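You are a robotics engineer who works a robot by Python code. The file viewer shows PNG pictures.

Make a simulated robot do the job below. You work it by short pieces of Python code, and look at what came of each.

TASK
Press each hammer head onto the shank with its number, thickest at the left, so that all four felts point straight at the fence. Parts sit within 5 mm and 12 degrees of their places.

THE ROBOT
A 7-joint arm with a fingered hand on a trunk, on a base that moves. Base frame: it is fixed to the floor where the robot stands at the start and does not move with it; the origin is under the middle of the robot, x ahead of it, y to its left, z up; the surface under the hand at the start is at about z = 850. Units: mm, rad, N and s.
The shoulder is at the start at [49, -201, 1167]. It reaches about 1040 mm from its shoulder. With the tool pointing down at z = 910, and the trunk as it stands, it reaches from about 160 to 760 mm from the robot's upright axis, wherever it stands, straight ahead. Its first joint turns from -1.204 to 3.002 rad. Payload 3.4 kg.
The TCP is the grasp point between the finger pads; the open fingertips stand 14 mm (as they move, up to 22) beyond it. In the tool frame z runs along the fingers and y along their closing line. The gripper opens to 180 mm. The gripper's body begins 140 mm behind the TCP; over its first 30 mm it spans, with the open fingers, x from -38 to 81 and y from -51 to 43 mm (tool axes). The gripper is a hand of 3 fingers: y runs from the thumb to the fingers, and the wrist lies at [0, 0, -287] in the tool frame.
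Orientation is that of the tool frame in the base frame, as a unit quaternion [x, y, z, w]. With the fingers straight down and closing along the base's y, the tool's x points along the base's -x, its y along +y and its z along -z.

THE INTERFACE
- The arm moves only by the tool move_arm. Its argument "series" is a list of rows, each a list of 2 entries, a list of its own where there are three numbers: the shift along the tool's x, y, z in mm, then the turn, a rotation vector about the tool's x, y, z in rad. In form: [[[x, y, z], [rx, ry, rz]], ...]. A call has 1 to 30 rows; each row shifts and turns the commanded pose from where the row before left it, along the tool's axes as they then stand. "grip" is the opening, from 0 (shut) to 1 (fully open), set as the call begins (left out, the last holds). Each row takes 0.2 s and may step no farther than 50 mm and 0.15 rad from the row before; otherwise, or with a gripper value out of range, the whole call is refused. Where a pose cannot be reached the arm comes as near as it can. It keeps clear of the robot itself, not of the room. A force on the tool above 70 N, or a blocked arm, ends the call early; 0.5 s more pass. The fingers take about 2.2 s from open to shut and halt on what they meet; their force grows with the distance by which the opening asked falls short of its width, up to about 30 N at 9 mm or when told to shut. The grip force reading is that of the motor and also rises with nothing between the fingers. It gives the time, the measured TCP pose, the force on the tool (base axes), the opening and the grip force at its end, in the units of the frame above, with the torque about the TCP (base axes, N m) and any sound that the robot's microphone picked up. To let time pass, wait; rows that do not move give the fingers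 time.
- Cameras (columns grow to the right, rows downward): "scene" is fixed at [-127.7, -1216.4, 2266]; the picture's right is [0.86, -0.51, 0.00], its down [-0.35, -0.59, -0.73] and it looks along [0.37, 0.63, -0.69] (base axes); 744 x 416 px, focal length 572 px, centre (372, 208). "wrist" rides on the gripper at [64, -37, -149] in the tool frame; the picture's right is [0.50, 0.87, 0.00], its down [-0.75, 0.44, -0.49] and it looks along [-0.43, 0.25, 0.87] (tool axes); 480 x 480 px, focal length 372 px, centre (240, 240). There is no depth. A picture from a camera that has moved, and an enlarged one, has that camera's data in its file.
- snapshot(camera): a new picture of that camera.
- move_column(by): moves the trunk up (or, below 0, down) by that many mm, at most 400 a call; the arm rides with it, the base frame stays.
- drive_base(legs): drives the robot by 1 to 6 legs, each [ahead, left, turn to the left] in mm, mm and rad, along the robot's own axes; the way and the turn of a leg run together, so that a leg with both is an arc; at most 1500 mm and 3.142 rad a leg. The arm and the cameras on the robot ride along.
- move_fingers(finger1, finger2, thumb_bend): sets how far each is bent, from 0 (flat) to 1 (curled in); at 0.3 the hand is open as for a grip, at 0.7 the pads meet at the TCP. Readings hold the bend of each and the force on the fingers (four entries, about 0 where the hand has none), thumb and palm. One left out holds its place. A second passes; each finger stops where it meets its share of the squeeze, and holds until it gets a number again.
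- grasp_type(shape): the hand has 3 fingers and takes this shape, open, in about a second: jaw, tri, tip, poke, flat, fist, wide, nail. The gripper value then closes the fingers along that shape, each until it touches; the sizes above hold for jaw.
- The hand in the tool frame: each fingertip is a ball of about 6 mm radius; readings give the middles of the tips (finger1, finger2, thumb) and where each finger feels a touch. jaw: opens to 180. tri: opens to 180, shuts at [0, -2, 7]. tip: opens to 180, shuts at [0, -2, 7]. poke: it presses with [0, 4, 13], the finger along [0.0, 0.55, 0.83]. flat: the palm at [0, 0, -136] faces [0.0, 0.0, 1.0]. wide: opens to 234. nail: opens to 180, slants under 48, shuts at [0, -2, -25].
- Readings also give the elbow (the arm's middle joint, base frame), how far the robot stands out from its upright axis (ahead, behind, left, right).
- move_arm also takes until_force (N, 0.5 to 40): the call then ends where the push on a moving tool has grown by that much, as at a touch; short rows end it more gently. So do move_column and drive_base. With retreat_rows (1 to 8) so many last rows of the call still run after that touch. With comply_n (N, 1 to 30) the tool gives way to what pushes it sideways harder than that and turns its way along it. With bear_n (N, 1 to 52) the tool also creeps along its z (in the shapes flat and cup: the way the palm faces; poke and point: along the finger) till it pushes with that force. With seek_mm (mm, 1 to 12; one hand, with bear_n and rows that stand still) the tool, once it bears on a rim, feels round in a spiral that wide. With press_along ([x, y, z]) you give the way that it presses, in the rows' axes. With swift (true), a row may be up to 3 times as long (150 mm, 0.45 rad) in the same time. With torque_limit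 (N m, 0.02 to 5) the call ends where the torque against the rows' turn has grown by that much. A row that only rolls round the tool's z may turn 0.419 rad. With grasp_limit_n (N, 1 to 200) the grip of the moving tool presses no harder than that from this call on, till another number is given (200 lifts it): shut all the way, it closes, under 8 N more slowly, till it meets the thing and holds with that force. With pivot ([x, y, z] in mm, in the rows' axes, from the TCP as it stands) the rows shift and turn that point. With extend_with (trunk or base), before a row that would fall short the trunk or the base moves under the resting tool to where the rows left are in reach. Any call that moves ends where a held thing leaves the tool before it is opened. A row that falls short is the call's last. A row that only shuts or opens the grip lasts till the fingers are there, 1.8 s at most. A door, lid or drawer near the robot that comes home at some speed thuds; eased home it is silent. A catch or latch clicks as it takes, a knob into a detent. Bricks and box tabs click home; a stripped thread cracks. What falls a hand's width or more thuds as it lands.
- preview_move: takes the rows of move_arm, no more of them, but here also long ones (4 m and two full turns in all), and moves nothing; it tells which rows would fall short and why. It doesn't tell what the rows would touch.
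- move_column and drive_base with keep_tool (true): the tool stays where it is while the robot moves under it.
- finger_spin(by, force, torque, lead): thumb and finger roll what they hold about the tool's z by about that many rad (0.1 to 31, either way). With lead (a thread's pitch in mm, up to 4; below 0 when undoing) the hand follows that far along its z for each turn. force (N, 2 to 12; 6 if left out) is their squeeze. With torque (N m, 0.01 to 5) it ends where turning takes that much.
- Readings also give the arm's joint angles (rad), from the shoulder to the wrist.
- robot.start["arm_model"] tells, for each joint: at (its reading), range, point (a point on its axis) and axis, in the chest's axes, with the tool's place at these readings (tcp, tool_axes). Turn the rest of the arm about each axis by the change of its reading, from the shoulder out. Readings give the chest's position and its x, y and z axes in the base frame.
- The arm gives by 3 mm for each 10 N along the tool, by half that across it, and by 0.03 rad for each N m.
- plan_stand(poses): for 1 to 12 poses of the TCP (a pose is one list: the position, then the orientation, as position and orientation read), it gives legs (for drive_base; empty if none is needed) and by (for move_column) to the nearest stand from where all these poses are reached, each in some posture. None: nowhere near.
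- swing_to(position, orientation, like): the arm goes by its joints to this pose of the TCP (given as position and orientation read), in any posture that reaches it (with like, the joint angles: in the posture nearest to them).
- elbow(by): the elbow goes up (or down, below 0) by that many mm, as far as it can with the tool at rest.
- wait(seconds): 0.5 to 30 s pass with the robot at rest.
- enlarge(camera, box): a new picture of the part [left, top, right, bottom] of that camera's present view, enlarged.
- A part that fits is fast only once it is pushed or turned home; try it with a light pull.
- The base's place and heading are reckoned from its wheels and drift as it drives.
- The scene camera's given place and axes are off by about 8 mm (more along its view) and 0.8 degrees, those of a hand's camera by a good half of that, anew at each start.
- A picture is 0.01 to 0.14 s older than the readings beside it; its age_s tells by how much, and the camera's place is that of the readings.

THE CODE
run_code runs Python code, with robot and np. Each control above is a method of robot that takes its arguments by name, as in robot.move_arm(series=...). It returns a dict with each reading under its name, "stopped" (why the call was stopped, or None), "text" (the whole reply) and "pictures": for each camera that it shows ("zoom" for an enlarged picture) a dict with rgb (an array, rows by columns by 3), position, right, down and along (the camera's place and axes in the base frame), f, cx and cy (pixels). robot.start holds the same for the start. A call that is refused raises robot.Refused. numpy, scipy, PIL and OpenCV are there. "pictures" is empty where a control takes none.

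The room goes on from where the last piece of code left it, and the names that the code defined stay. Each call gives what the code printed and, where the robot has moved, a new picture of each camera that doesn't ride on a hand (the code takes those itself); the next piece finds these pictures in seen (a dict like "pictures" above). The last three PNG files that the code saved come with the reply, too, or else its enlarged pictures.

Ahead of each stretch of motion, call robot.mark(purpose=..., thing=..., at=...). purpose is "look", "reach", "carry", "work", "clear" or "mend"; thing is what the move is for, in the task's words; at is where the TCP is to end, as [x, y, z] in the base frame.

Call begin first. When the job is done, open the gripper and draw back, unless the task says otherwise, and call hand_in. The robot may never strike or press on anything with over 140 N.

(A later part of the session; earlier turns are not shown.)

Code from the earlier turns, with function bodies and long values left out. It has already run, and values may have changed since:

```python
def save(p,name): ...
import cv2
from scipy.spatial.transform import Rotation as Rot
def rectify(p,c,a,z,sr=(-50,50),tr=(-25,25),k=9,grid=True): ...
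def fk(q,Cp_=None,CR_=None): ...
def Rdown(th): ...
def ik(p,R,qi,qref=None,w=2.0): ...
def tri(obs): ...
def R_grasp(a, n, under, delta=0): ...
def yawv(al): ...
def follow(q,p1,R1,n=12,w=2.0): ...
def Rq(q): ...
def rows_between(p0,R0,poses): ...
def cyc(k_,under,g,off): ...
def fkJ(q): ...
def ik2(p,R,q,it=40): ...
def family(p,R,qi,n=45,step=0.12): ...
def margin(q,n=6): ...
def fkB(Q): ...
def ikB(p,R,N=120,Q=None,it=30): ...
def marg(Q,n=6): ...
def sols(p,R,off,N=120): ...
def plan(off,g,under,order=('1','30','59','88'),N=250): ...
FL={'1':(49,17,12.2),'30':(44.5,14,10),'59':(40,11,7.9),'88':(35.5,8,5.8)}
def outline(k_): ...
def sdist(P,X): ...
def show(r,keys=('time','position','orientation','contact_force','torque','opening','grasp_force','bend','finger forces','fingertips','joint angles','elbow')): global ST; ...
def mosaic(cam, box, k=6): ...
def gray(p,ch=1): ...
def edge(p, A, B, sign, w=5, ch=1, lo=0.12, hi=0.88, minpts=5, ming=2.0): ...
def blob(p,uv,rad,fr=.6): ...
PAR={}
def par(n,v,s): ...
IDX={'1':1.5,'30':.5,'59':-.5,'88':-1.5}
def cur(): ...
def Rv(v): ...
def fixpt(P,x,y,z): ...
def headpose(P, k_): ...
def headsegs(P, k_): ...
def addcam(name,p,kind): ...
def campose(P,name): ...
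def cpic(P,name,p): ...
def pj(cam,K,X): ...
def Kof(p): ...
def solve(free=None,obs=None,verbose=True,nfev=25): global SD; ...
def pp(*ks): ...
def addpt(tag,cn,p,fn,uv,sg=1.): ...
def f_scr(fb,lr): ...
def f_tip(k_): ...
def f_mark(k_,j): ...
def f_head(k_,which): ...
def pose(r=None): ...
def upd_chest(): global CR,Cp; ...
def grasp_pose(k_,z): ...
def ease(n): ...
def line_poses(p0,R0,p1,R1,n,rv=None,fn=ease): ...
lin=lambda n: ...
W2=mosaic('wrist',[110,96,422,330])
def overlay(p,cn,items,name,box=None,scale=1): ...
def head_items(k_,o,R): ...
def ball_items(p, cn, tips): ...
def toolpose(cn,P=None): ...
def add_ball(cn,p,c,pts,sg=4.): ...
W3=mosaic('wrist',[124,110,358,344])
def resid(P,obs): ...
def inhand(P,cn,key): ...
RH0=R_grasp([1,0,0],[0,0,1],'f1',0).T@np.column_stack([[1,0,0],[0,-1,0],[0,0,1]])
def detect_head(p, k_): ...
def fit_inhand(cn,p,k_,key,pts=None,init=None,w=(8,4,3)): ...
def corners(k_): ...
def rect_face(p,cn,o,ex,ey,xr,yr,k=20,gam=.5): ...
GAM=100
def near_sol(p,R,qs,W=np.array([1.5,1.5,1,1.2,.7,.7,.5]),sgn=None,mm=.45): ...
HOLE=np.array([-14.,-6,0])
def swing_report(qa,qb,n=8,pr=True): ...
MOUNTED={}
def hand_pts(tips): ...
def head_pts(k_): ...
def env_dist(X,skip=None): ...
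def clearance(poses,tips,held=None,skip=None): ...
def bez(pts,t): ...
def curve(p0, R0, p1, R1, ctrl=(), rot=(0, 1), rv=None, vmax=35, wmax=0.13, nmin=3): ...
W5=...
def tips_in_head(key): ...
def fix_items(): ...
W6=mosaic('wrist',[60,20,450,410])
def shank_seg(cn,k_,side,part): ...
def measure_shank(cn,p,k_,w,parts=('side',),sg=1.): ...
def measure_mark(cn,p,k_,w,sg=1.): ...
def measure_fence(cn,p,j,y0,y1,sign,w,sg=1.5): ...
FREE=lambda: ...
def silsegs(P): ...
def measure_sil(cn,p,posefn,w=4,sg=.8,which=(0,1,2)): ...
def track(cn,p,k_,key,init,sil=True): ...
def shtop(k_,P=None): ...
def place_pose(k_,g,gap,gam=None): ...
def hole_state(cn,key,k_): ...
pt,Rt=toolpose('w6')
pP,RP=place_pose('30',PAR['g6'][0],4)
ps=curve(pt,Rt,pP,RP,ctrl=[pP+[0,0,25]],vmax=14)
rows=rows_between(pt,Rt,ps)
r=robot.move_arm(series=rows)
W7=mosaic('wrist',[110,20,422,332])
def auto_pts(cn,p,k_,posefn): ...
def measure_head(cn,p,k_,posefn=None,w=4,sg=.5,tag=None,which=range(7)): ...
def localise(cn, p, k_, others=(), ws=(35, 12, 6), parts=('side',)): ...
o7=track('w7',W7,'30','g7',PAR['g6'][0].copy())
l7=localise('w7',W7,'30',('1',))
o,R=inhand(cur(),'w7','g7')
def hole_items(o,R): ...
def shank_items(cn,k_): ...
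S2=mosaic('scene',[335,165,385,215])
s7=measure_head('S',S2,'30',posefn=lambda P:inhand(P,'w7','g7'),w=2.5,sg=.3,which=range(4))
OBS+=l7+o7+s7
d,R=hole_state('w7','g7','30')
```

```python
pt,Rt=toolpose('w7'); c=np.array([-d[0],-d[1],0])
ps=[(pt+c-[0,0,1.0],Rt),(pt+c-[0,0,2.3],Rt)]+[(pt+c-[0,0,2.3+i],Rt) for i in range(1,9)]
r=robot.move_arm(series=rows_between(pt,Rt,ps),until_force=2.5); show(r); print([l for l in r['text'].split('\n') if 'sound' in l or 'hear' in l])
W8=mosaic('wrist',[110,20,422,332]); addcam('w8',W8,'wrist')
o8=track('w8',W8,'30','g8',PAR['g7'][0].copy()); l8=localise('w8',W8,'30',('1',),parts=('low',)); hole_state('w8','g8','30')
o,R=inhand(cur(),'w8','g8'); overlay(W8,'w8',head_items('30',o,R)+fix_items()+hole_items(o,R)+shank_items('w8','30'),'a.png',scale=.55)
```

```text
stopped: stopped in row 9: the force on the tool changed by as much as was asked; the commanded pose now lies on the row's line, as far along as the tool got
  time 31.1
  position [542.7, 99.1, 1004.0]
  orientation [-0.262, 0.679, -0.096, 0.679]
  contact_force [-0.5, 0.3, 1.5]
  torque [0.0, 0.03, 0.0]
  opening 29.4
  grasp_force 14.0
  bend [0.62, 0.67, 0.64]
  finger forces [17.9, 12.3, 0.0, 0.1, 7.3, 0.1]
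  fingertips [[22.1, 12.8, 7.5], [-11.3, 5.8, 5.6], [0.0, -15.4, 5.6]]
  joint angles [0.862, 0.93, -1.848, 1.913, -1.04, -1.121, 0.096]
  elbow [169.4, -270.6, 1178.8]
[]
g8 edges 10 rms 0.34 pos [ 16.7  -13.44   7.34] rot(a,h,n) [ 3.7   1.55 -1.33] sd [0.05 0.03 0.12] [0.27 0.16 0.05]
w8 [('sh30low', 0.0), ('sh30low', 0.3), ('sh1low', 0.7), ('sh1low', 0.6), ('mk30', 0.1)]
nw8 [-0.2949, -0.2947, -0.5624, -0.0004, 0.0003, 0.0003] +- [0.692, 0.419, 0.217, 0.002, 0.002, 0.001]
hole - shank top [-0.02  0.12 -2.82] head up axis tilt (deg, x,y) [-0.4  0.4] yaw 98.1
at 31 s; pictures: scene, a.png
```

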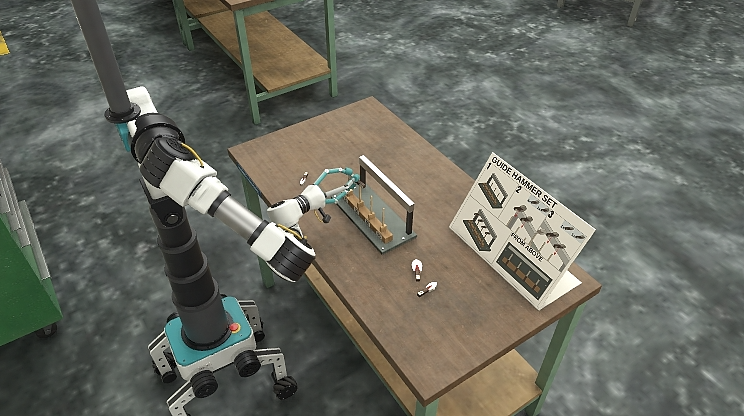

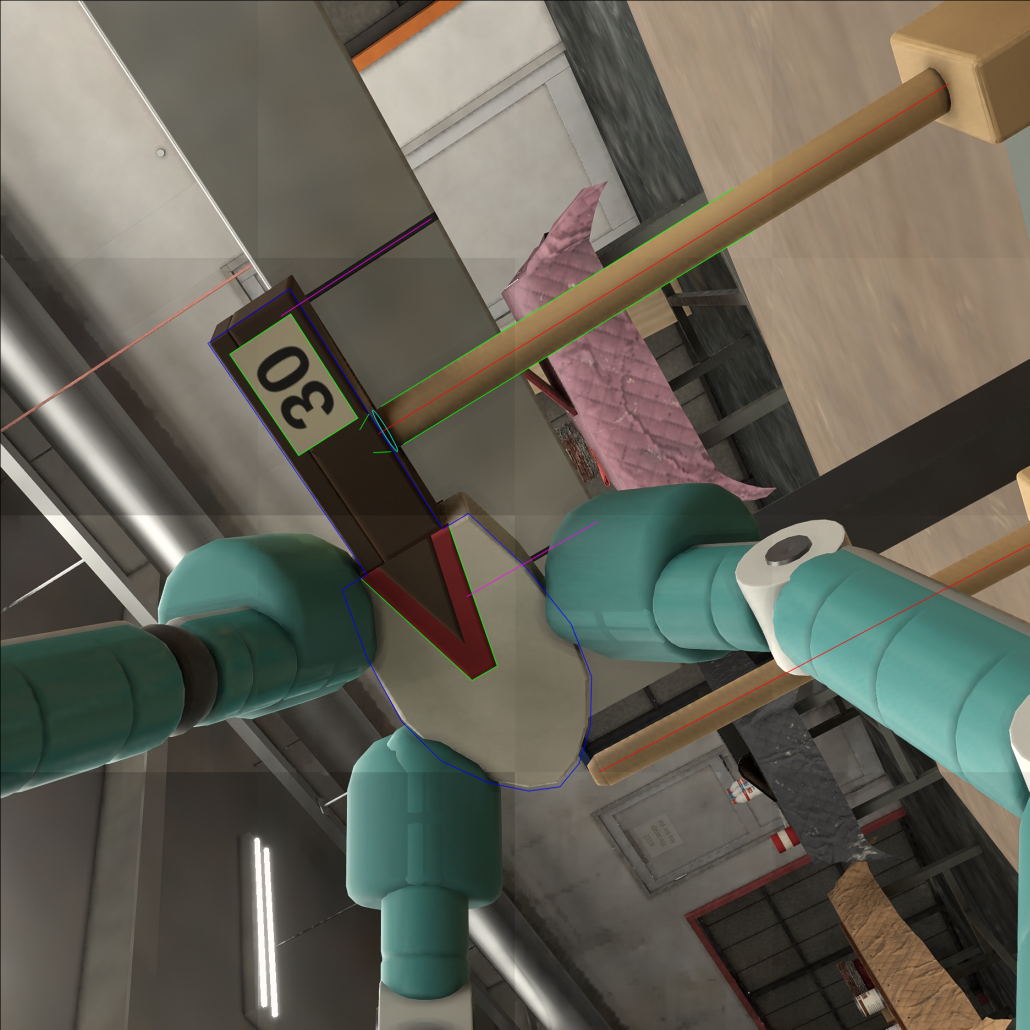

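```python
for cn,p in (('w6',W6),('w7',W7)):
    o=measure_fence(cn,p,0,45,85,0,10,sg=1.); print(cn,len(o)); OBS+=o
o=measure_shank('w7',W7,'1',8,('cham',),sg=1.); print(len(o)); OBS+=o
solve(FREE()+['g7']); pp('fen','top'); hole_state('w7','g7','30')
_loc=localise
def localise(cn,p,k_,others=(),ws=(35,12,6),parts=('side',),fen=None):
    y=IDX[k_]*70; fen=(y+8,y+40) if fen is None else fen
    for w in ws:
        obs=measure_shank(cn,p,k_,w,parts)
        if w<20:
            obs+=measure_shank(cn,p,k_,w,('cham',),sg=1.5) if 'side' in parts else []
            obs+=measure_fence(cn,p,0,fen[0],fen[1],0,w+4,sg=1.)
        for j in others: obs+=measure_shank(cn,p,j,w,('low',))
        for j in IDX:
            X=f_mark(j,0)(cur()); cam=campose(cur(),cn); uv=pj(cam,Kof(p),X)
            if (X-cam[0])@cam[1][:,2]>50 and 0<uv[0]<p['rgb'].shape[1] and 0<uv[1]<p['rgb'].shape[0]: obs+=measure_mark(cn,p,j,w+8)
        solve(['n'+cn],obs,verbose=False)
    rs=resid(cur(),obs); print(cn,[(o[0],float(np.abs(r).max().round(1))) for o,r in zip(obs,rs)]); pp('n'+cn)
    return [o for o,r in zip(obs,rs) if np.abs(r).max()<4]
l8=localise('w8',W8,'30',('1',),parts=('low',)); d,R=hole_state('w8','g8','30')
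pt,Rt=toolpose('w8')
ps=[(pt-[0,0,.8*i],Rt) for i in range(1,7)]+[(pt-[0,0,4.8],Rt)]*2
r=robot.move_arm(series=rows_between(pt,Rt,ps),until_force=7); show(r); print([l for l in r['text'].split('\n') if 'sound' in l or 'hear' in l or 'mean' in l])
W9=mosaic('wrist',[110,20,422,332]); addcam('w9',W9,'wrist')
o9=track('w9',W9,'30','g9',PAR['g8'][0].copy()); l9=localise('w9',W9,'30',('1',),parts=('low',)); hole_state('w9','g9','30')
o,R=inhand(cur(),'w9','g9'); overlay(W9,'w9',head_items('30',o,R)+fix_items()+hole_items(o,R)+shank_items('w9','30'),'a.png',scale=.55)
```

```text
w6 1
w7 1
2
rms 0.3677972995523504 bad [('sh1side', 'S', [0.7, 3.0])]
fen [69.6841, 119.2002, 150.6901] +- [0.204, 0.464, 0.513]
top [140.8958, 1.7005, 1.9028] +- [0.502, 0.267, 0.147]
hole - shank top [-1.16 -0.21  4.51] head up axis tilt (deg, x,y) [-0.  -0.6] yaw 99.4
w8 [('sh30low', 0.1), ('sh30low', 0.4), ('fen0', 0.3), ('sh1low', 0.7), ('sh1low', 0.7), ('mk30', 0.1)]
nw8 [-0.6584, -0.0994, -0.5053, -0.0011, -0.0009, -0.0003] +- [0.405, 0.289, 0.18, 0.001, 0.002, 0.001]
hole - shank top [-0.11  0.08 -2.05] head up axis tilt (deg, x,y) [-0.5  0.4] yaw 98.0
stopped: None
  time 33.4
  position [542.2, 98.8, 1001.1]
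  orientation [-0.264, 0.677, -0.097, 0.68]
  contact_force [-1.1, 1.7, 5.4]
  torque [-0.16, -0.02, 0.01]
  opening 29.9
  grasp_force 15.3
  bend [0.62, 0.67, 0.64]
  finger forces [18.0, 11.5, 0.1, 0.0, 11.6, 0.0]
  fingertips [[22.1, 12.1, 6.9], [-11.5, 6.3, 6.1], [0.0, -15.4, 5.6]]
  joint angles [0.855, 0.927, -1.848, 1.901, -1.052, -1.121, 0.103]
  elbow [168.9, -269.7, 1180.4]
['mean force: [-0.37, 1.68, 4.73]']
g9 edges 10 rms 0.47 pos [ 15.75 -14.2    7.41] rot(a,h,n) [ 3.85  1.46 -4.49] sd [0.05 0.03 0.12] [0.29 0.16 0.05]
w9 [('sh30low', 0.1), ('sh30low', 0.4), ('fen0', 0.1), ('sh1low', 0.6), ('sh1low', 0.8), ('mk30', 0.2)]
nw9 [-0.7385, -0.5337, -0.5528, -0.0009, -0.0003, -0.0007] +- [0.404, 0.288, 0.179, 0.001, 0.002, 0.001]
hole - shank top [-0.06  0.11 -2.43] head up axis tilt (deg, x,y) [-1.6  3.6] yaw 98.2
at 33 s; pictures: scene, a.png
```

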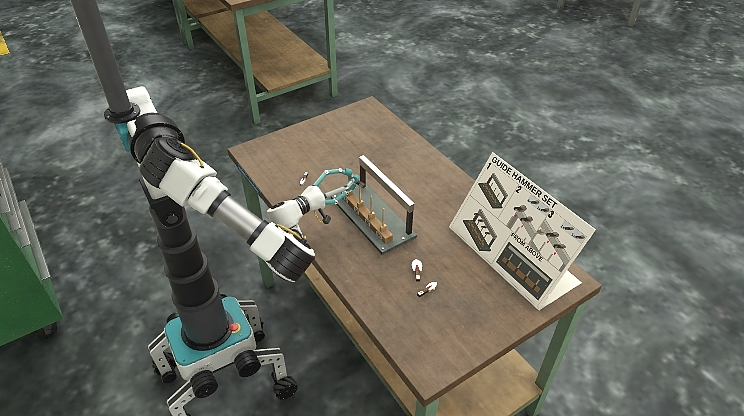

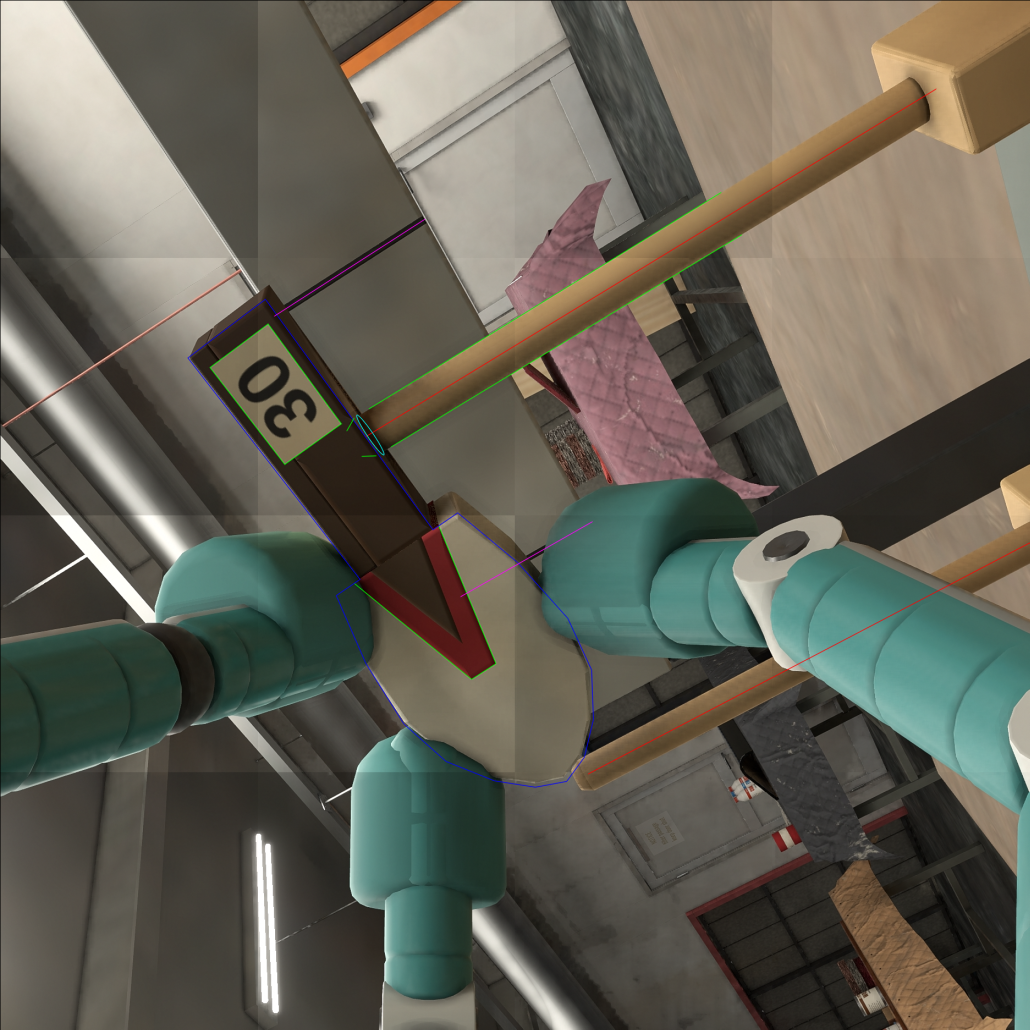

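```python
p8,R8=toolpose('w8'); p9,R9=toolpose('w9'); print('actual move',p9-p8,np.degrees(Rot.from_matrix(R9@R8.T).as_rotvec()))
g8,g9=PAR['g8'][0],PAR['g9'][0]; gp=g9+(g9-g8)*1.0
pP,RP=place_pose('30',gp,-4.5,gam=98.2); pP=pP+[0,0,-1.5]
print(pP-p9,np.degrees(Rot.from_matrix(RP@R9.T).as_rotvec()))
ps=line_poses(p9,R9,pP,RP,8,fn=lin)+[(pP,RP)]*2
r=robot.move_arm(series=rows_between(p9,R9,ps),until_force=8,grip=0,grasp_limit_n=26); show(r); print([l for l in r['text'].split('\n') if 'sound' in l or 'hear' in l or 'mean' in l])
NW=[9]
def look(k_,others=(),parts=('low',),init=None,fen=None,box=[110,20,422,332],ws=(35,12,6)):
    NW[0]+=1; cn='w%d'%NW[0]; key='g%d'%NW[0]; p=mosaic('wrist',box); addcam(cn,p,'wrist'); PICS[cn]=p
    save(p,'a.png')
    oh=track(cn,p,k_,key,(LASTG[0] if init is None else init).copy()); LASTG[0]=PAR[key][0].copy()
    lo=localise(cn,p,k_,others,parts=parts,fen=fen,ws=ws); d,R=hole_state(cn,key,k_)
    o,R=inhand(cur(),cn,key); overlay(p,cn,head_items(k_,o,R)+fix_items()+hole_items(o,R)+shank_items(cn,k_),'a.png',scale=.5)
    return cn,key,d,oh,lo
PICS={}; LASTG=[g9.copy()]
cn,key,d,_,_=look('30',('1',))
```

```text
actual move [-0.31  0.5  -2.47] [-0.12 -0.21  0.03]
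[ 0.43 -1.09 -1.28] [ 6.64  2.39 -0.23]
stopped: None
  time 36.0
  position [544.5, 97.6, 1001.7]
  orientation [-0.224, 0.693, -0.058, 0.682]
  contact_force [-1.0, 1.2, 10.2]
  torque [-0.26, -0.12, 0.03]
  opening 29.2
  grasp_force 26.3
  bend [0.62, 0.68, 0.64]
  finger forces [30.4, 19.4, 0.0, 0.0, 22.3, 0.1]
  fingertips [[22.1, 12.1, 6.9], [-11.0, 7.6, 5.4], [0.0, -15.4, 5.6]]
  joint angles [0.843, 0.937, -1.822, 1.908, -1.047, -1.098, 0.209]
  elbow [164.2, -270.8, 1176.8]
['mean force: [0.1, 2.06, 10.15]']
g10 edges 10 rms 0.46 pos [ 15.59 -14.09   7.36] rot(a,h,n) [ 3.44  0.71 -5.93] sd [0.05 0.03 0.12] [0.29 0.16 0.05]
w10 [('sh30low', 0.1), ('sh30low', 0.1), ('fen0', 0.1), ('sh1low', 0.6), ('sh1low', 0.6), ('mk30', 0.0)]
nw10 [-0.2642, 0.8168, 0.2434, -0.0015, -0.001, 0.0008] +- [0.37, 0.314, 0.188, 0.001, 0.002, 0.001]
hole - shank top [-0.09  0.09 -4.03] head up axis tilt (deg, x,y) [ 0.4 -1.4] yaw 98.8
at 36 s; pictures: scene, a.png
```

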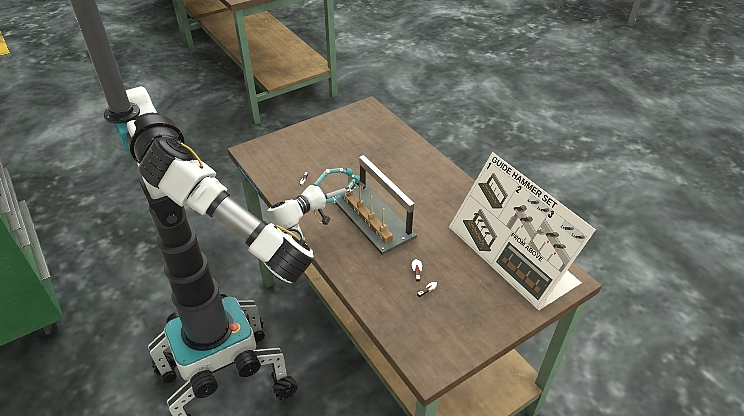

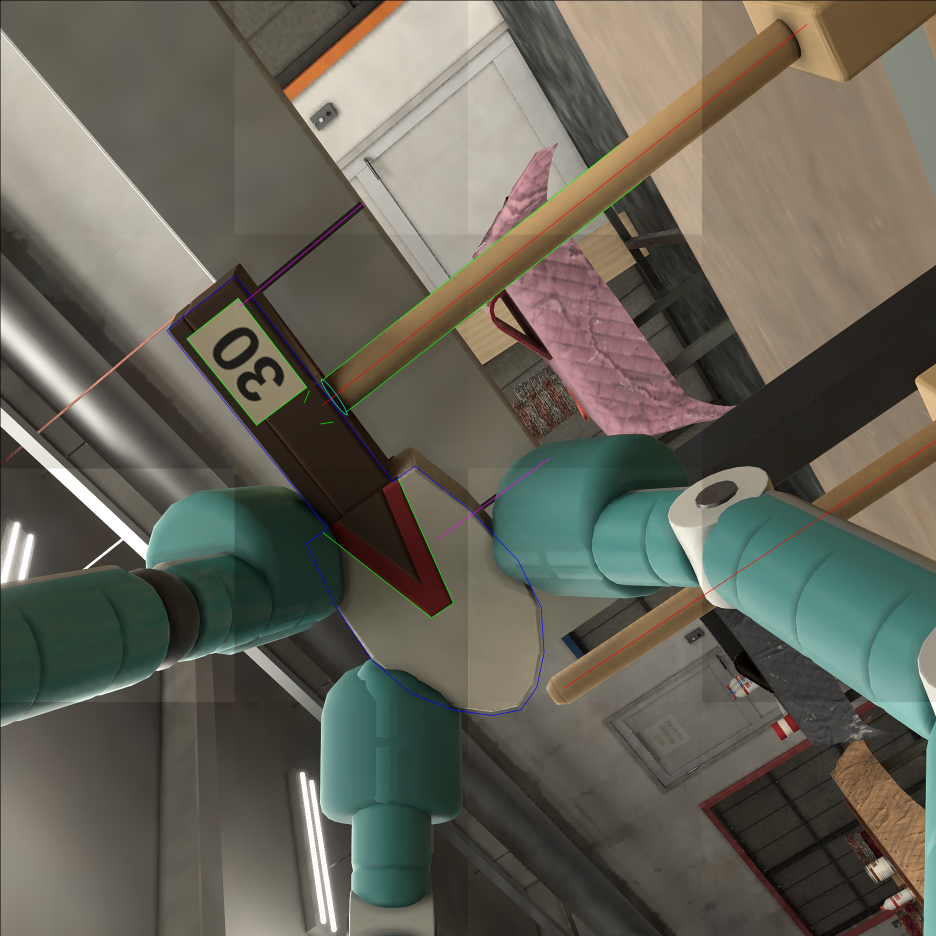

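```python
def extra(r): print([l for l in r['text'].split('\n') if any(w in l for w in ('sound','hear','mean','click','thud'))])
pt,Rt=toolpose(cn)
ps=[(pt+np.array([0,.1,-.6])*i,Rt) for i in range(1,5)]; ps+=[ps[-1]]*2
r=robot.move_arm(series=rows_between(pt,Rt,ps),until_force=7); show(r); extra(r)
cn,key,d,_,_=look('30',('1',))
```

```text
stopped: None
  time 37.9
  position [542.9, 98.5, 1002.0]
  orientation [-0.225, 0.693, -0.057, 0.683]
  contact_force [0.6, 0.8, 10.9]
  torque [-0.38, -0.18, 0.01]
  opening 30.3
  grasp_force 25.8
  bend [0.62, 0.68, 0.64]
  finger forces [30.7, 19.0, 0.0, 0.0, 24.0, 0.0]
  fingertips [[22.1, 12.2, 5.6], [-11.0, 7.6, 5.4], [0.0, -15.4, 5.6]]
  joint angles [0.841, 0.934, -1.822, 1.904, -1.047, -1.101, 0.208]
  elbow [162.7, -265.7, 1178.5]
['mean force: [-0.6, 1.5, 11.56]']
g11 edges 10 rms 0.39 pos [ 15.54 -14.31   7.08] rot(a,h,n) [ 3.31  1.15 -6.28] sd [0.05 0.03 0.12] [0.28 0.16 0.05]
w11 [('sh30low', 0.4), ('sh30low', 0.2), ('fen0', 0.0), ('sh1low', 1.0), ('sh1low', 0.6), ('mk30', 0.1)]
nw11 [-0.0035, -0.2014, 1.6983, -0.0004, -0.0005, -0.0013] +- [0.37, 0.314, 0.188, 0.001, 0.002, 0.001]
hole - shank top [-0.14  0.08 -4.31] head up axis tilt (deg, x,y) [ 0.4 -0.9] yaw 98.3
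at 38 s; pictures: scene, a.png
```

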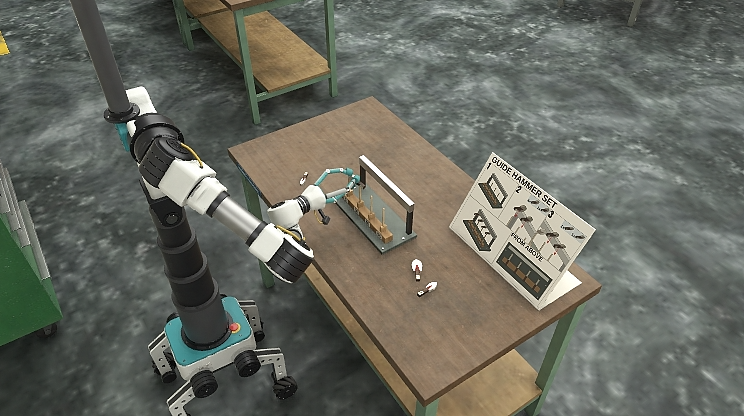

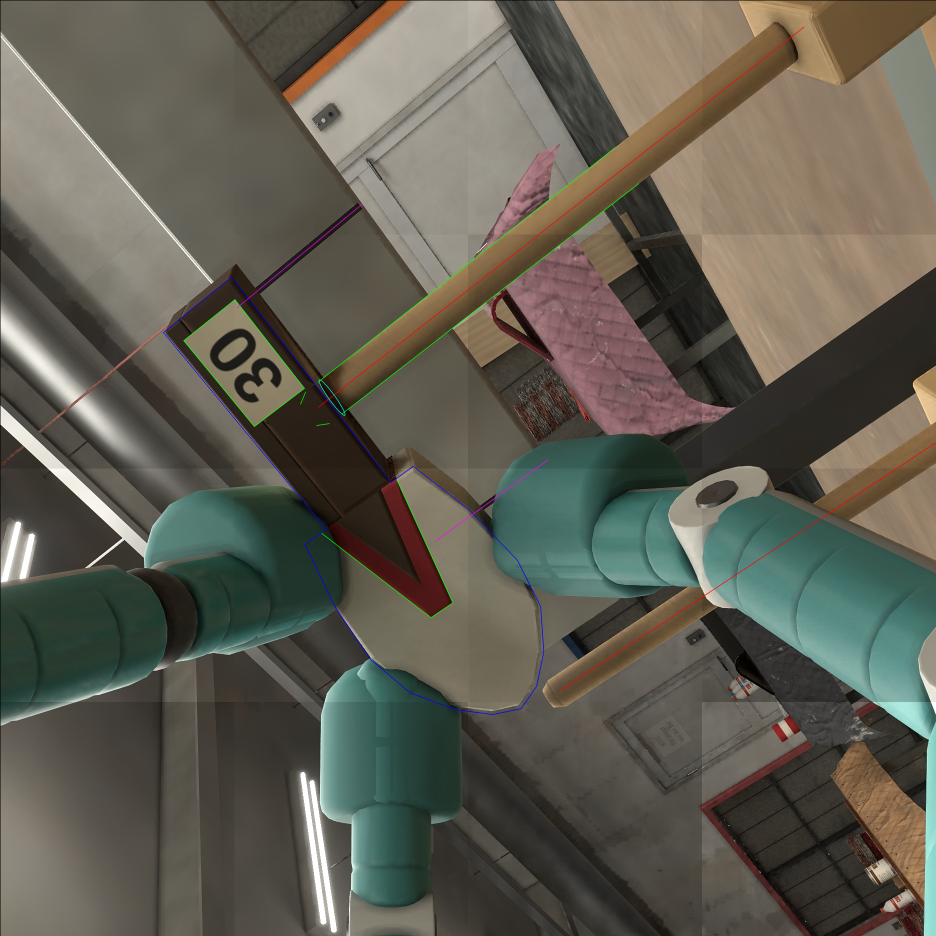

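```python
pt,Rt=toolpose(cn); g11=PAR[key][0].copy(); gp=g11+(g8-g9)*.9
pP,RP=place_pose('30',gp,-4.3,gam=98.4); pP=pP+[0,0,1.5]
print(pP-pt,np.degrees(Rot.from_matrix(RP@Rt.T).as_rotvec()))
ps=line_poses(pt,Rt,pP,RP,4,fn=lin)+[(pP,RP)]*2
r=robot.move_arm(series=rows_between(pt,Rt,ps)); show(r); extra(r)
cn,key,d,_,_=look('30',('1',)); print('actual',toolpose(cn)[0]-pt)
```

```text
[0.   0.31 1.02] [-3.63 -1.13  0.25]
stopped: None
  time 39.7
  position [541.8, 99.4, 1001.4]
  orientation [-0.245, 0.687, -0.075, 0.68]
  contact_force [-0.8, 1.3, 7.5]
  torque [-0.16, -0.06, 0.07]
  opening 30.6
  grasp_force 25.8
  bend [0.62, 0.67, 0.64]
  finger forces [30.4, 20.8, 0.1, 0.0, 18.2, 0.0]
  fingertips [[21.5, 11.6, 6.8], [-11.0, 7.6, 5.4], [-0.5, -14.8, 3.8]]
  joint angles [0.845, 0.934, -1.827, 1.904, -1.047, -1.1, 0.154]
  elbow [162.7, -265.7, 1178.5]
['mean force: [0.16, 0.91, 6.95]']
g12 edges 10 rms 0.38 pos [ 15.78 -13.79   6.93] rot(a,h,n) [ 3.59  1.56 -4.77] sd [0.05 0.03 0.12] [0.27 0.16 0.05]
w12 [('sh30low', 0.1), ('sh30low', 0.2), ('fen0', 0.1), ('sh1low', 0.8), ('sh1low', 0.6), ('mk30', 0.1)]
nw12 [0.5599, 0.6615, 0.7001, -0.0011, 0.0003, 0.0007] +- [0.401, 0.302, 0.176, 0.001, 0.002, 0.001]
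hole - shank top [-0.09  0.08 -4.54] head up axis tilt (deg, x,y) [-0.   0.8] yaw 98.2
actual [ 0.11  0.3  -1.29]
at 40 s; pictures: scene, a.png
```

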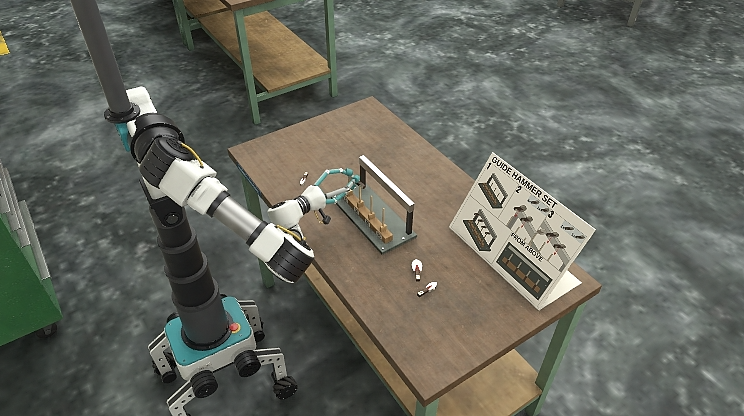

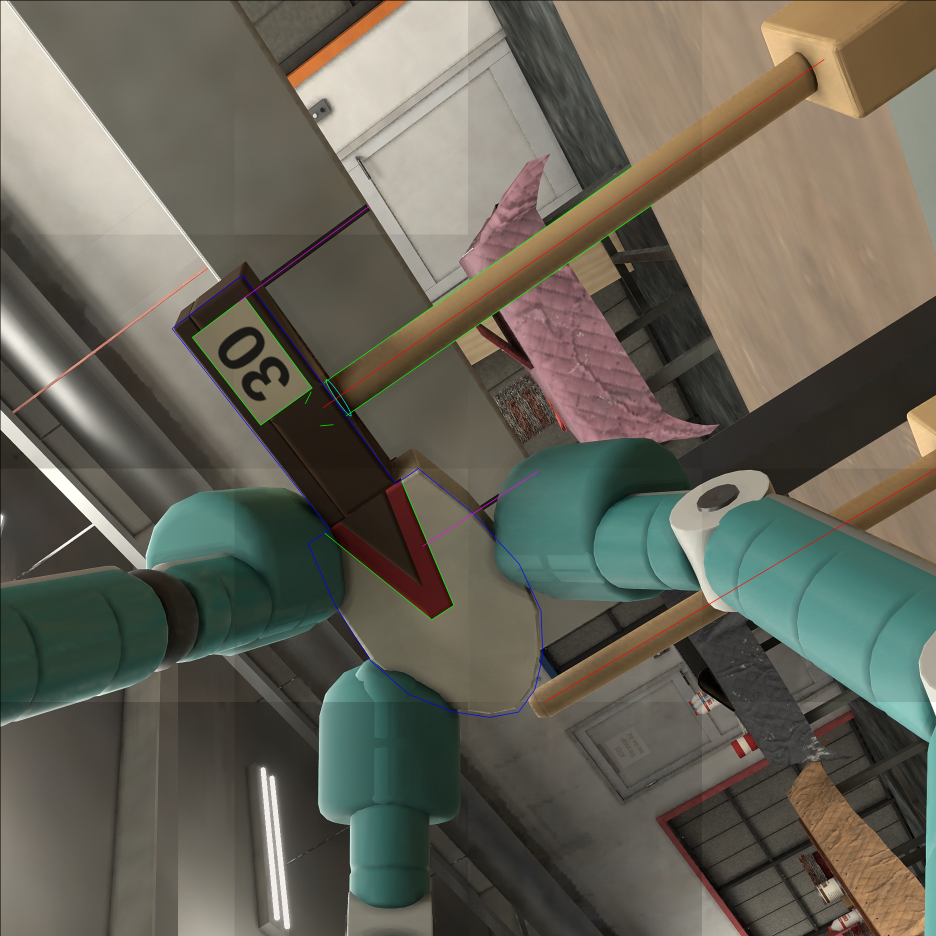

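```python
_env=env_dist
def env_dist(X,skip=None):
    M=dict(MOUNTED); MOUNTED.clear(); ds=_env(X,skip); MOUNTED.update(M)
    for k_,(yaw,dep) in M.items():
        if k_==skip: continue
        a=yawv(yaw+np.degrees(cur()['fx'][2])); D=X-(shtop(k_)+[0,0,6-dep]); Y=np.c_[D@a,D@np.cross([0,0,1],a),D[:,2]]
        def box(lo,hi): return np.linalg.norm(np.maximum(0,np.maximum(np.array(lo)-Y,Y-np.array(hi))),axis=1)
        ds['head'+k_]=np.minimum(box([-22,-5,-6],[14,5,6]),box([14,-5,-FL[k_][1]],[14+FL[k_][0],5,FL[k_][1]]))
    return ds
def tips_at(op): r=op/2+6; return [[r*.866,r*.5,7],[-r*.866,r*.5,7],[0,-r,7]]
def top_pose(k_,yaw,dep,up=0,t=1.5,yoff=-3.5,flip=False):
    # thumb on the head's right face, level with the hole; the head's middle plane at tool y=yoff
    th=yaw+np.degrees(cur()['fx'][2])+(180 if flip else 0); R=Rdown(th)
    return shtop(k_)+[0,0,6-dep+t+7+up]-R[:,1]*yoff,R
def simq(ps,q=None):
    upd_chest(); q=np.array(ST['joint angles']) if q is None else q; mm=9
    for p,R in ps: q,e,_=ik2(p,R,q); mm=min(mm,margin(q,7))
    return q,round(mm,2)
MOUNTED['30']=(98.2,4.5)
pt,Rt=toolpose(cn); pT,RT=top_pose('30',98.2,4.5,up=32)
pb=pt-Rt[:,2]*26+[0,0,1]
ps1=[(pt+[0,0,.7],Rt),(pt+[0,0,1.2],Rt),(pt+[0,0,1.2],Rt),(pt-Rt[:,2]*4+[0,0,1],Rt),(pt-Rt[:,2]*14+[0,0,1],Rt),(pb,Rt)]
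ps2=curve(pb,Rt,pT,RT,ctrl=[pb+[-30,-4,15],pT+[-50,10,40]],rot=(.05,1))
print(len(ps1+ps2),clearance(ps1[4:],tips_at(54)),clearance(ps2,tips_at(54)),simq(ps1+ps2))
rows=rows_between(pt,Rt,ps1+ps2); print(robot.preview_move(series=rows)['text'])
pE,RE=top_pose('30',0,9); q,m=simq(ps1+ps2+line_poses(pT,RT,pE,RE,10)); print(q,m)
p1,R1=grasp_pose('1',925); print(simq(line_poses(pE,RE,p1,R1,15),q))
```

```text
22 {'head30': 8, 'shank30': 20, 'shank1': 29, 'rail': 41} {'head30': 18, 'shank30': 34, 'fence': 35, 'shank59': 44} (array([ 1.95,  0.55, -2.18,  1.74,  1.84, -1.14, -2.31]), np.float64(0.15))
every row is in reach
fingertips at the last pose, as now bent (base frame): [[546.0, 42.0, 1022.0], [544.0, 76.0, 1024.0], [568.0, 69.0, 1025.0]]
[ 1.99  0.44 -2.36  1.71  1.93 -0.97 -0.63] 0.15
(array([ 1.78,  0.75, -2.4 ,  1.22,  2.01, -1.01, -1.14]), np.float64(0.12))
at 40 s; pictures: scene
```

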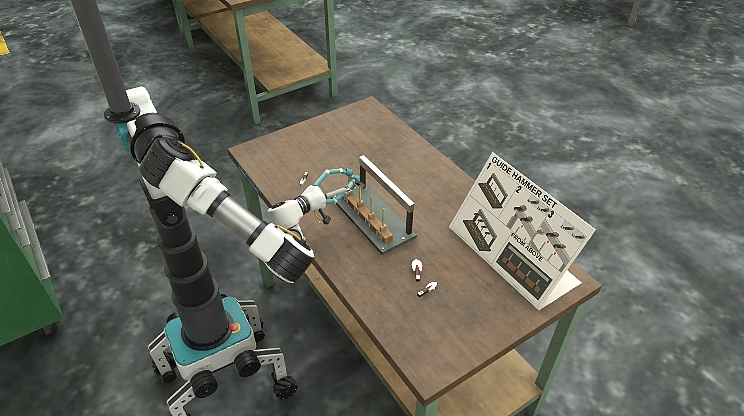

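```python
pG,RG=top_pose('30',98.2,4.5)
print(robot.preview_move(series=rows_between(pt,Rt,ps1+ps2+[(pG,RG),(pE,RE),(pE+[0,0,60],RE),(p1+[0,0,100],R1),(p1-[0,0,60],R1)]))['text'])
robot.mark(purpose='clear',thing='hammer head 30',at=[float(x) for x in pb])
robot.mark(purpose='reach',thing='hammer head 30',at=[float(x) for x in pG])
r=robot.move_arm(series=rows,grip=0.27); show(r); extra(r)
NW[0]+=1; cn='w%d'%NW[0]; Wt=mosaic('wrist',[84,70,396,382]); addcam(cn,Wt,'wrist'); PICS[cn]=Wt
def mounted_pose(k_,yaw,dep,P=None):
    P=P or cur(); a=yawv(yaw+np.degrees(P['fx'][2])); h=np.array([0,0,1.]); R=np.column_stack([a,h,np.cross(h,a)])
    return shtop(k_,P)-[0,0,dep]-R@HOLE,R
def box_items(k_,o,R,col=(0,255,255)):
    O=outline(k_); O=np.vstack([O,O[:1]]); return [([o+R@np.array([s,t,n]) for s,t in O],col) for n in (-5,5)]
overlay(Wt,cn,box_items('30',*mounted_pose('30',98.2,4.5))+fix_items(),'a.png',scale=.55)
S3=mosaic('scene',[335,165,385,215]); overlay(S3,'S',box_items('30',*mounted_pose('30',98.2,4.5)),'b.png',scale=3)
```

```text
every row is in reach
fingertips at the last pose, as now bent (base frame): [[574.0, -225.0, 853.0], [606.0, -235.0, 855.0], [592.0, -255.0, 856.0]]
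stopped: None
  time 46.4
  position [555.3, 67.2, 1026.6]
  orientation [0.775, -0.632, -0.003, -0.001]
  contact_force [0.8, 0.0, -0.8]
  torque [-0.02, 0.04, 0.02]
  opening 48.0
  grasp_force 0.0
  bend [0.59, 0.59, 0.6]
  finger forces [0.0, 0.0, 0.0, 0.0, 0.0, 0.1]
  fingertips [[27.0, 16.2, 6.7], [-26.3, 15.8, 7.3], [1.2, -30.3, 8.8]]
  joint angles [1.895, 0.6, -2.089, 1.768, 1.78, -1.201, -2.285]
  elbow [301.9, -169.6, 1442.1]
[]
at 46 s; pictures: scene, a.png, b.png
```

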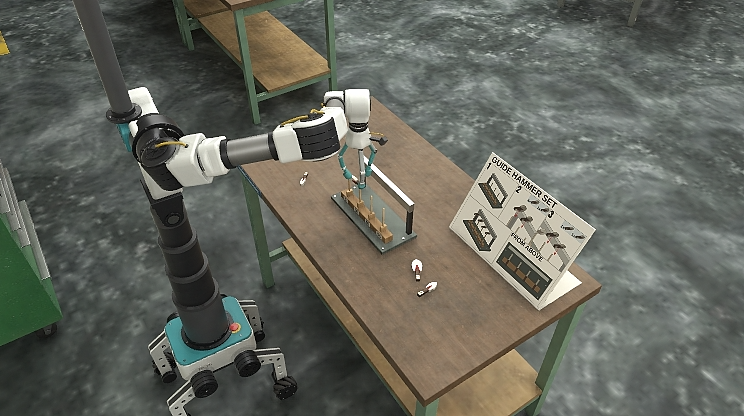

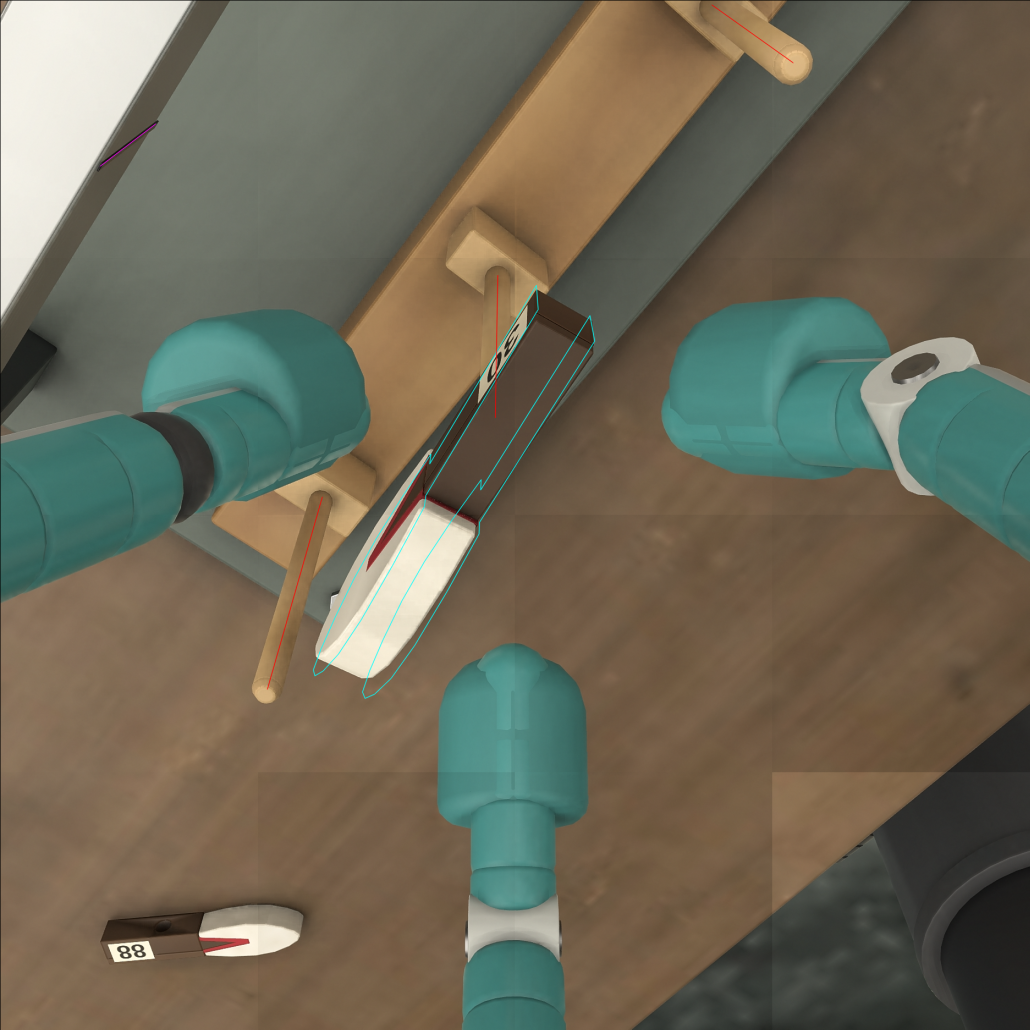

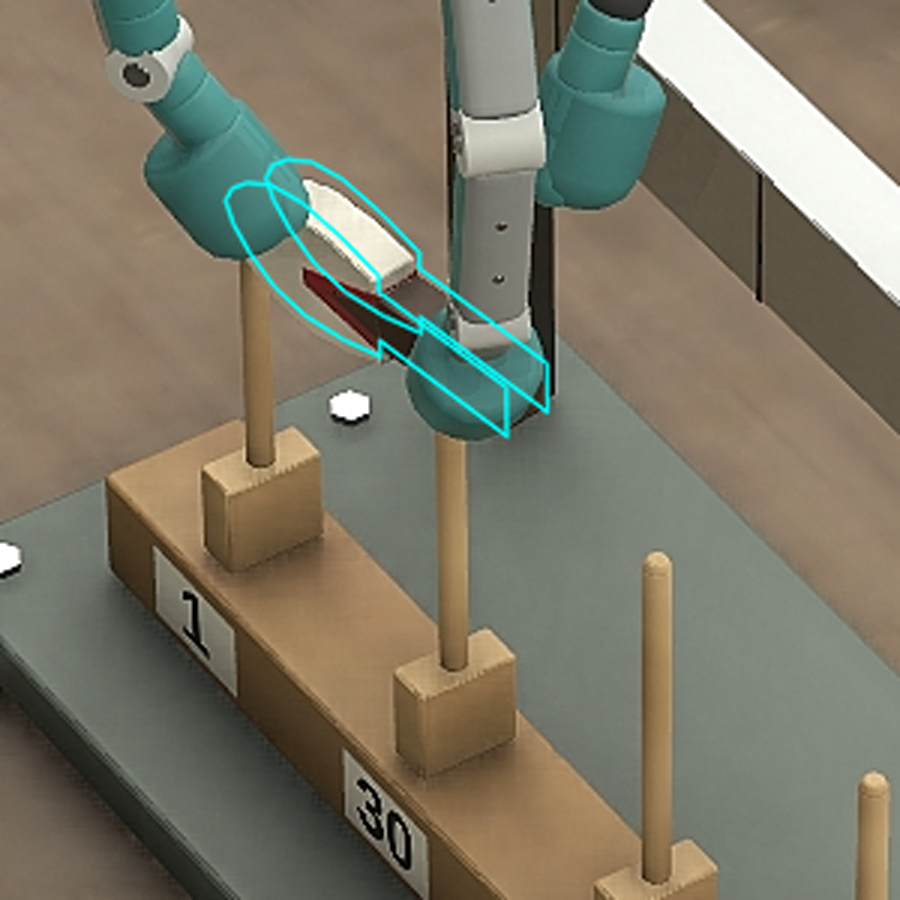

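```python
def mpose(P,k_,key):
    yaw,dep,pit,rol=P[key]; a=yawv(yaw+np.degrees(P['fx'][2])); h=np.array([0,0,1.]); R=np.column_stack([a,h,np.cross(h,a)])
    R=R@Rv([0,0,np.radians(pit)])@Rv([np.radians(rol),0,0]); m=dep/2-1   # pivot half way up the engaged length
    return shtop(k_,P)-[0,0,dep-m]-R@(HOLE+[0,m,0]),R
# (columns a,h,n with n = h x a are left-handed; Rv acts in the head's own index order)
def measure_side(cn,p,k_,posefn,side,w,sg=.6,which=range(7)):
    P=cur(); cam=campose(P,cn); out=[]
    for i in which:
        def fn(P,i=i):
            o,R=posefn(P); A,B,_=headsegs(P,k_)[i]; return o+(np.array([A,B])*[1,1,side])@R.T
        uv=pj(cam,Kof(p),fn(P))
        if np.linalg.norm(uv[1]-uv[0])<4: continue
        m=edge(p,uv[0],uv[1],headsegs(P,k_)[i][2]*side,w=w,ming=2.5)
        if m is not None: out.append(('e%d'%i,cn,Kof(p),'ln',fn,m,sg))
    return out
def loc_top(cn,p,ks,ws=(20,8,5)):
    for w in ws:
        obs=[]
        for j in ks: obs+=measure_shank(cn,p,j,w,('side',))
        for j in IDX:
            X=f_mark(j,0)(cur()); cam=campose(cur(),cn); uv=pj(cam,Kof(p),X)
            if (X-cam[0])@cam[1][:,2]>50 and 0<uv[0]<p['rgb'].shape[1] and 0<uv[1]<p['rgb'].shape[0]: obs+=measure_mark(cn,p,j,w)
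        solve(['n'+cn],obs,verbose=False)
    rs=resid(cur(),obs); print(cn,[(o[0],float(np.abs(r).max().round(1))) for o,r in zip(obs,rs)]); pp('n'+cn); return obs
print(np.linalg.det(mounted_pose('30',98,4.5)[1]))
loc_top(cn,Wt,('1','59'))
par('m30',[98.2,4.5,-5,0],[10,1.5,6,4]); fn=lambda P:mpose(P,'30','m30')
overlay(Wt,cn,box_items('30',*fn(cur())),'a.png',box=[500,450,1200,1330])
for w in (14,7,4):
    obs=measure_side(cn,Wt,'30',fn,-1,w); solve(['m30'],obs,verbose=False)
print(len(obs),np.concatenate(resid(cur(),obs)).round(1)); pp('m30')
overlay(Wt,cn,box_items('30',*fn(cur())),'b.png',box=[500,450,1200,1330])
```

```text
-1.0
w13 [('sh1side', 0.4), ('sh1side', 0.5), ('sh59side', 0.6), ('sh59side', 0.6), ('mk30', 0.6)]
nw13 [0.4699, 0.0478, 0.0286, 0.0003, -0.0013, 0.0014] +- [0.342, 0.473, 0.709, 0.001, 0.001, 0.002]
7 [ 0.2 -0.4  0.6  0.9  0.7  0.1 -0.3  0.2  0.9  0.   0.5  0.2  0.3 -0.2]
m30 [97.4875, 4.9211, -5.4342, 0.9759] +- [0.049, 0.142, 0.33, 0.201]
at 46 s; pictures: a.png, b.png
```

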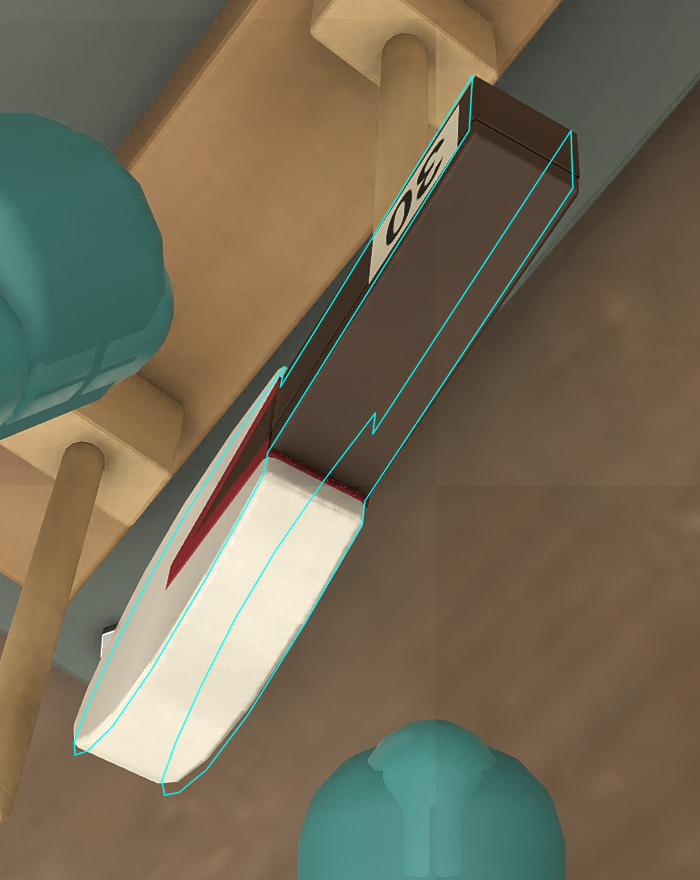

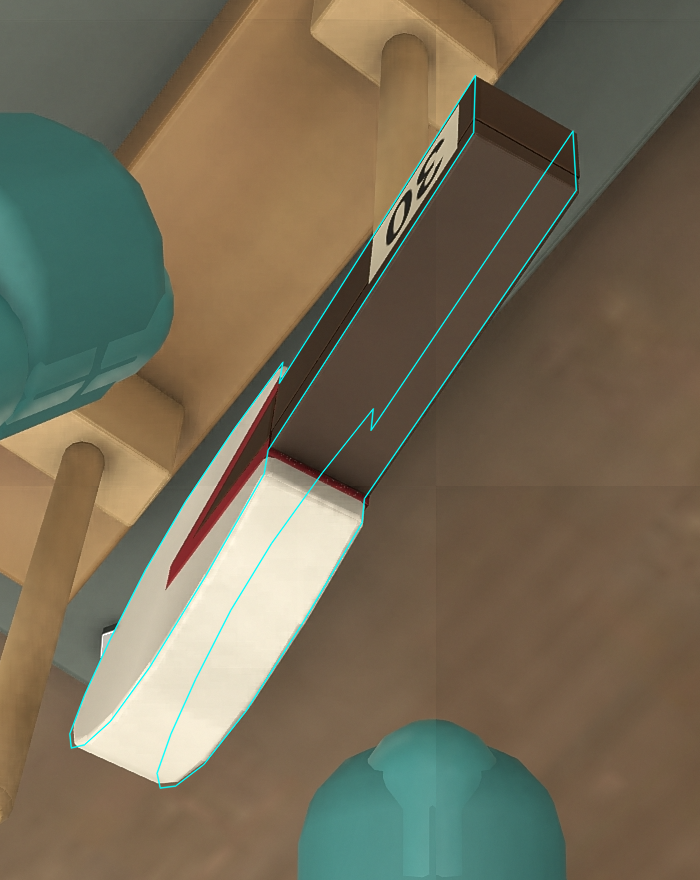

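```python
def top_from(o,R,t=1.0,yoff=-3.):
    Rt=np.column_stack([-R[:,0],R[:,2],-R[:,1]]); return o+R@[-14,t,0]-Rt@[0,yoff,7],Rt
pt,Rt=toolpose(cn); pG,RG=top_from(*mpose(cur(),'30','m30')); print(pt,pG,np.linalg.det(RG))
ps=curve(pt,Rt,pG,RG,vmax=12); print(len(ps),clearance(ps,tips_at(48),skip='30'))
r=robot.move_arm(series=rows_between(pt,Rt,ps)); show(r,('position','contact_force','finger forces'))
Z=[[0,0,0],[0,0,0]]
r=robot.move_arm(series=[Z]*4,grip=0,grasp_limit_n=30); show(r); extra(r); print([l for l in r['text'].split('\n') if l.startswith('touch')])
def look_top(k_,key,ks,box=[110,70,344,304],ws=(14,7,4),side=-1):
    NW[0]+=1; cn='w%d'%NW[0]; p=mosaic('wrist',box); addcam(cn,p,'wrist'); PICS[cn]=p
    overlay(p,cn,box_items(k_,*mpose(cur(),k_,key))+fix_items(),'a.png',scale=.65); return cn,p
cn,p=look_top('30','m30',())
```

```text
[ 553.97   68.15 1025.92] [ 554.35   68.77 1000.7 ] 1.0000000000000002
5 {'fence': 20, 'shank59': 26, 'shank1': 31, 'rail': 74}
stopped: None
  position [554.2, 67.1, 1003.2]
  contact_force [0.0, -0.5, 0.5]
  finger forces [0.0, 0.1, 0.0, 0.0, 0.1, 0.1]
stopped: None
  time 50.6
  position [554.0, 67.1, 1002.4]
  orientation [0.772, -0.634, 0.042, 0.023]
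  contact_force [1.4, -2.0, 0.4]
  torque [-0.02, 0.02, -0.02]
  opening 13.0
  grasp_force 30.2
  bend [0.71, 0.7, 0.66]
  finger forces [0.1, 0.1, 0.0, 0.0, 30.8, 0.0]
  fingertips [[1.4, 6.9, 6.2], [-5.4, 5.9, 4.5], [0.1, -10.7, 4.7]]
  joint angles [1.881, 0.543, -2.154, 1.796, 1.674, -1.183, -2.169]
  elbow [314.3, -155.7, 1438.0]
['mean force: [-0.23, -0.75, 0.19]']
['touch: [-, -, [0.6, -8.4, 5.4]]']
at 51 s; pictures: scene, a.png
```

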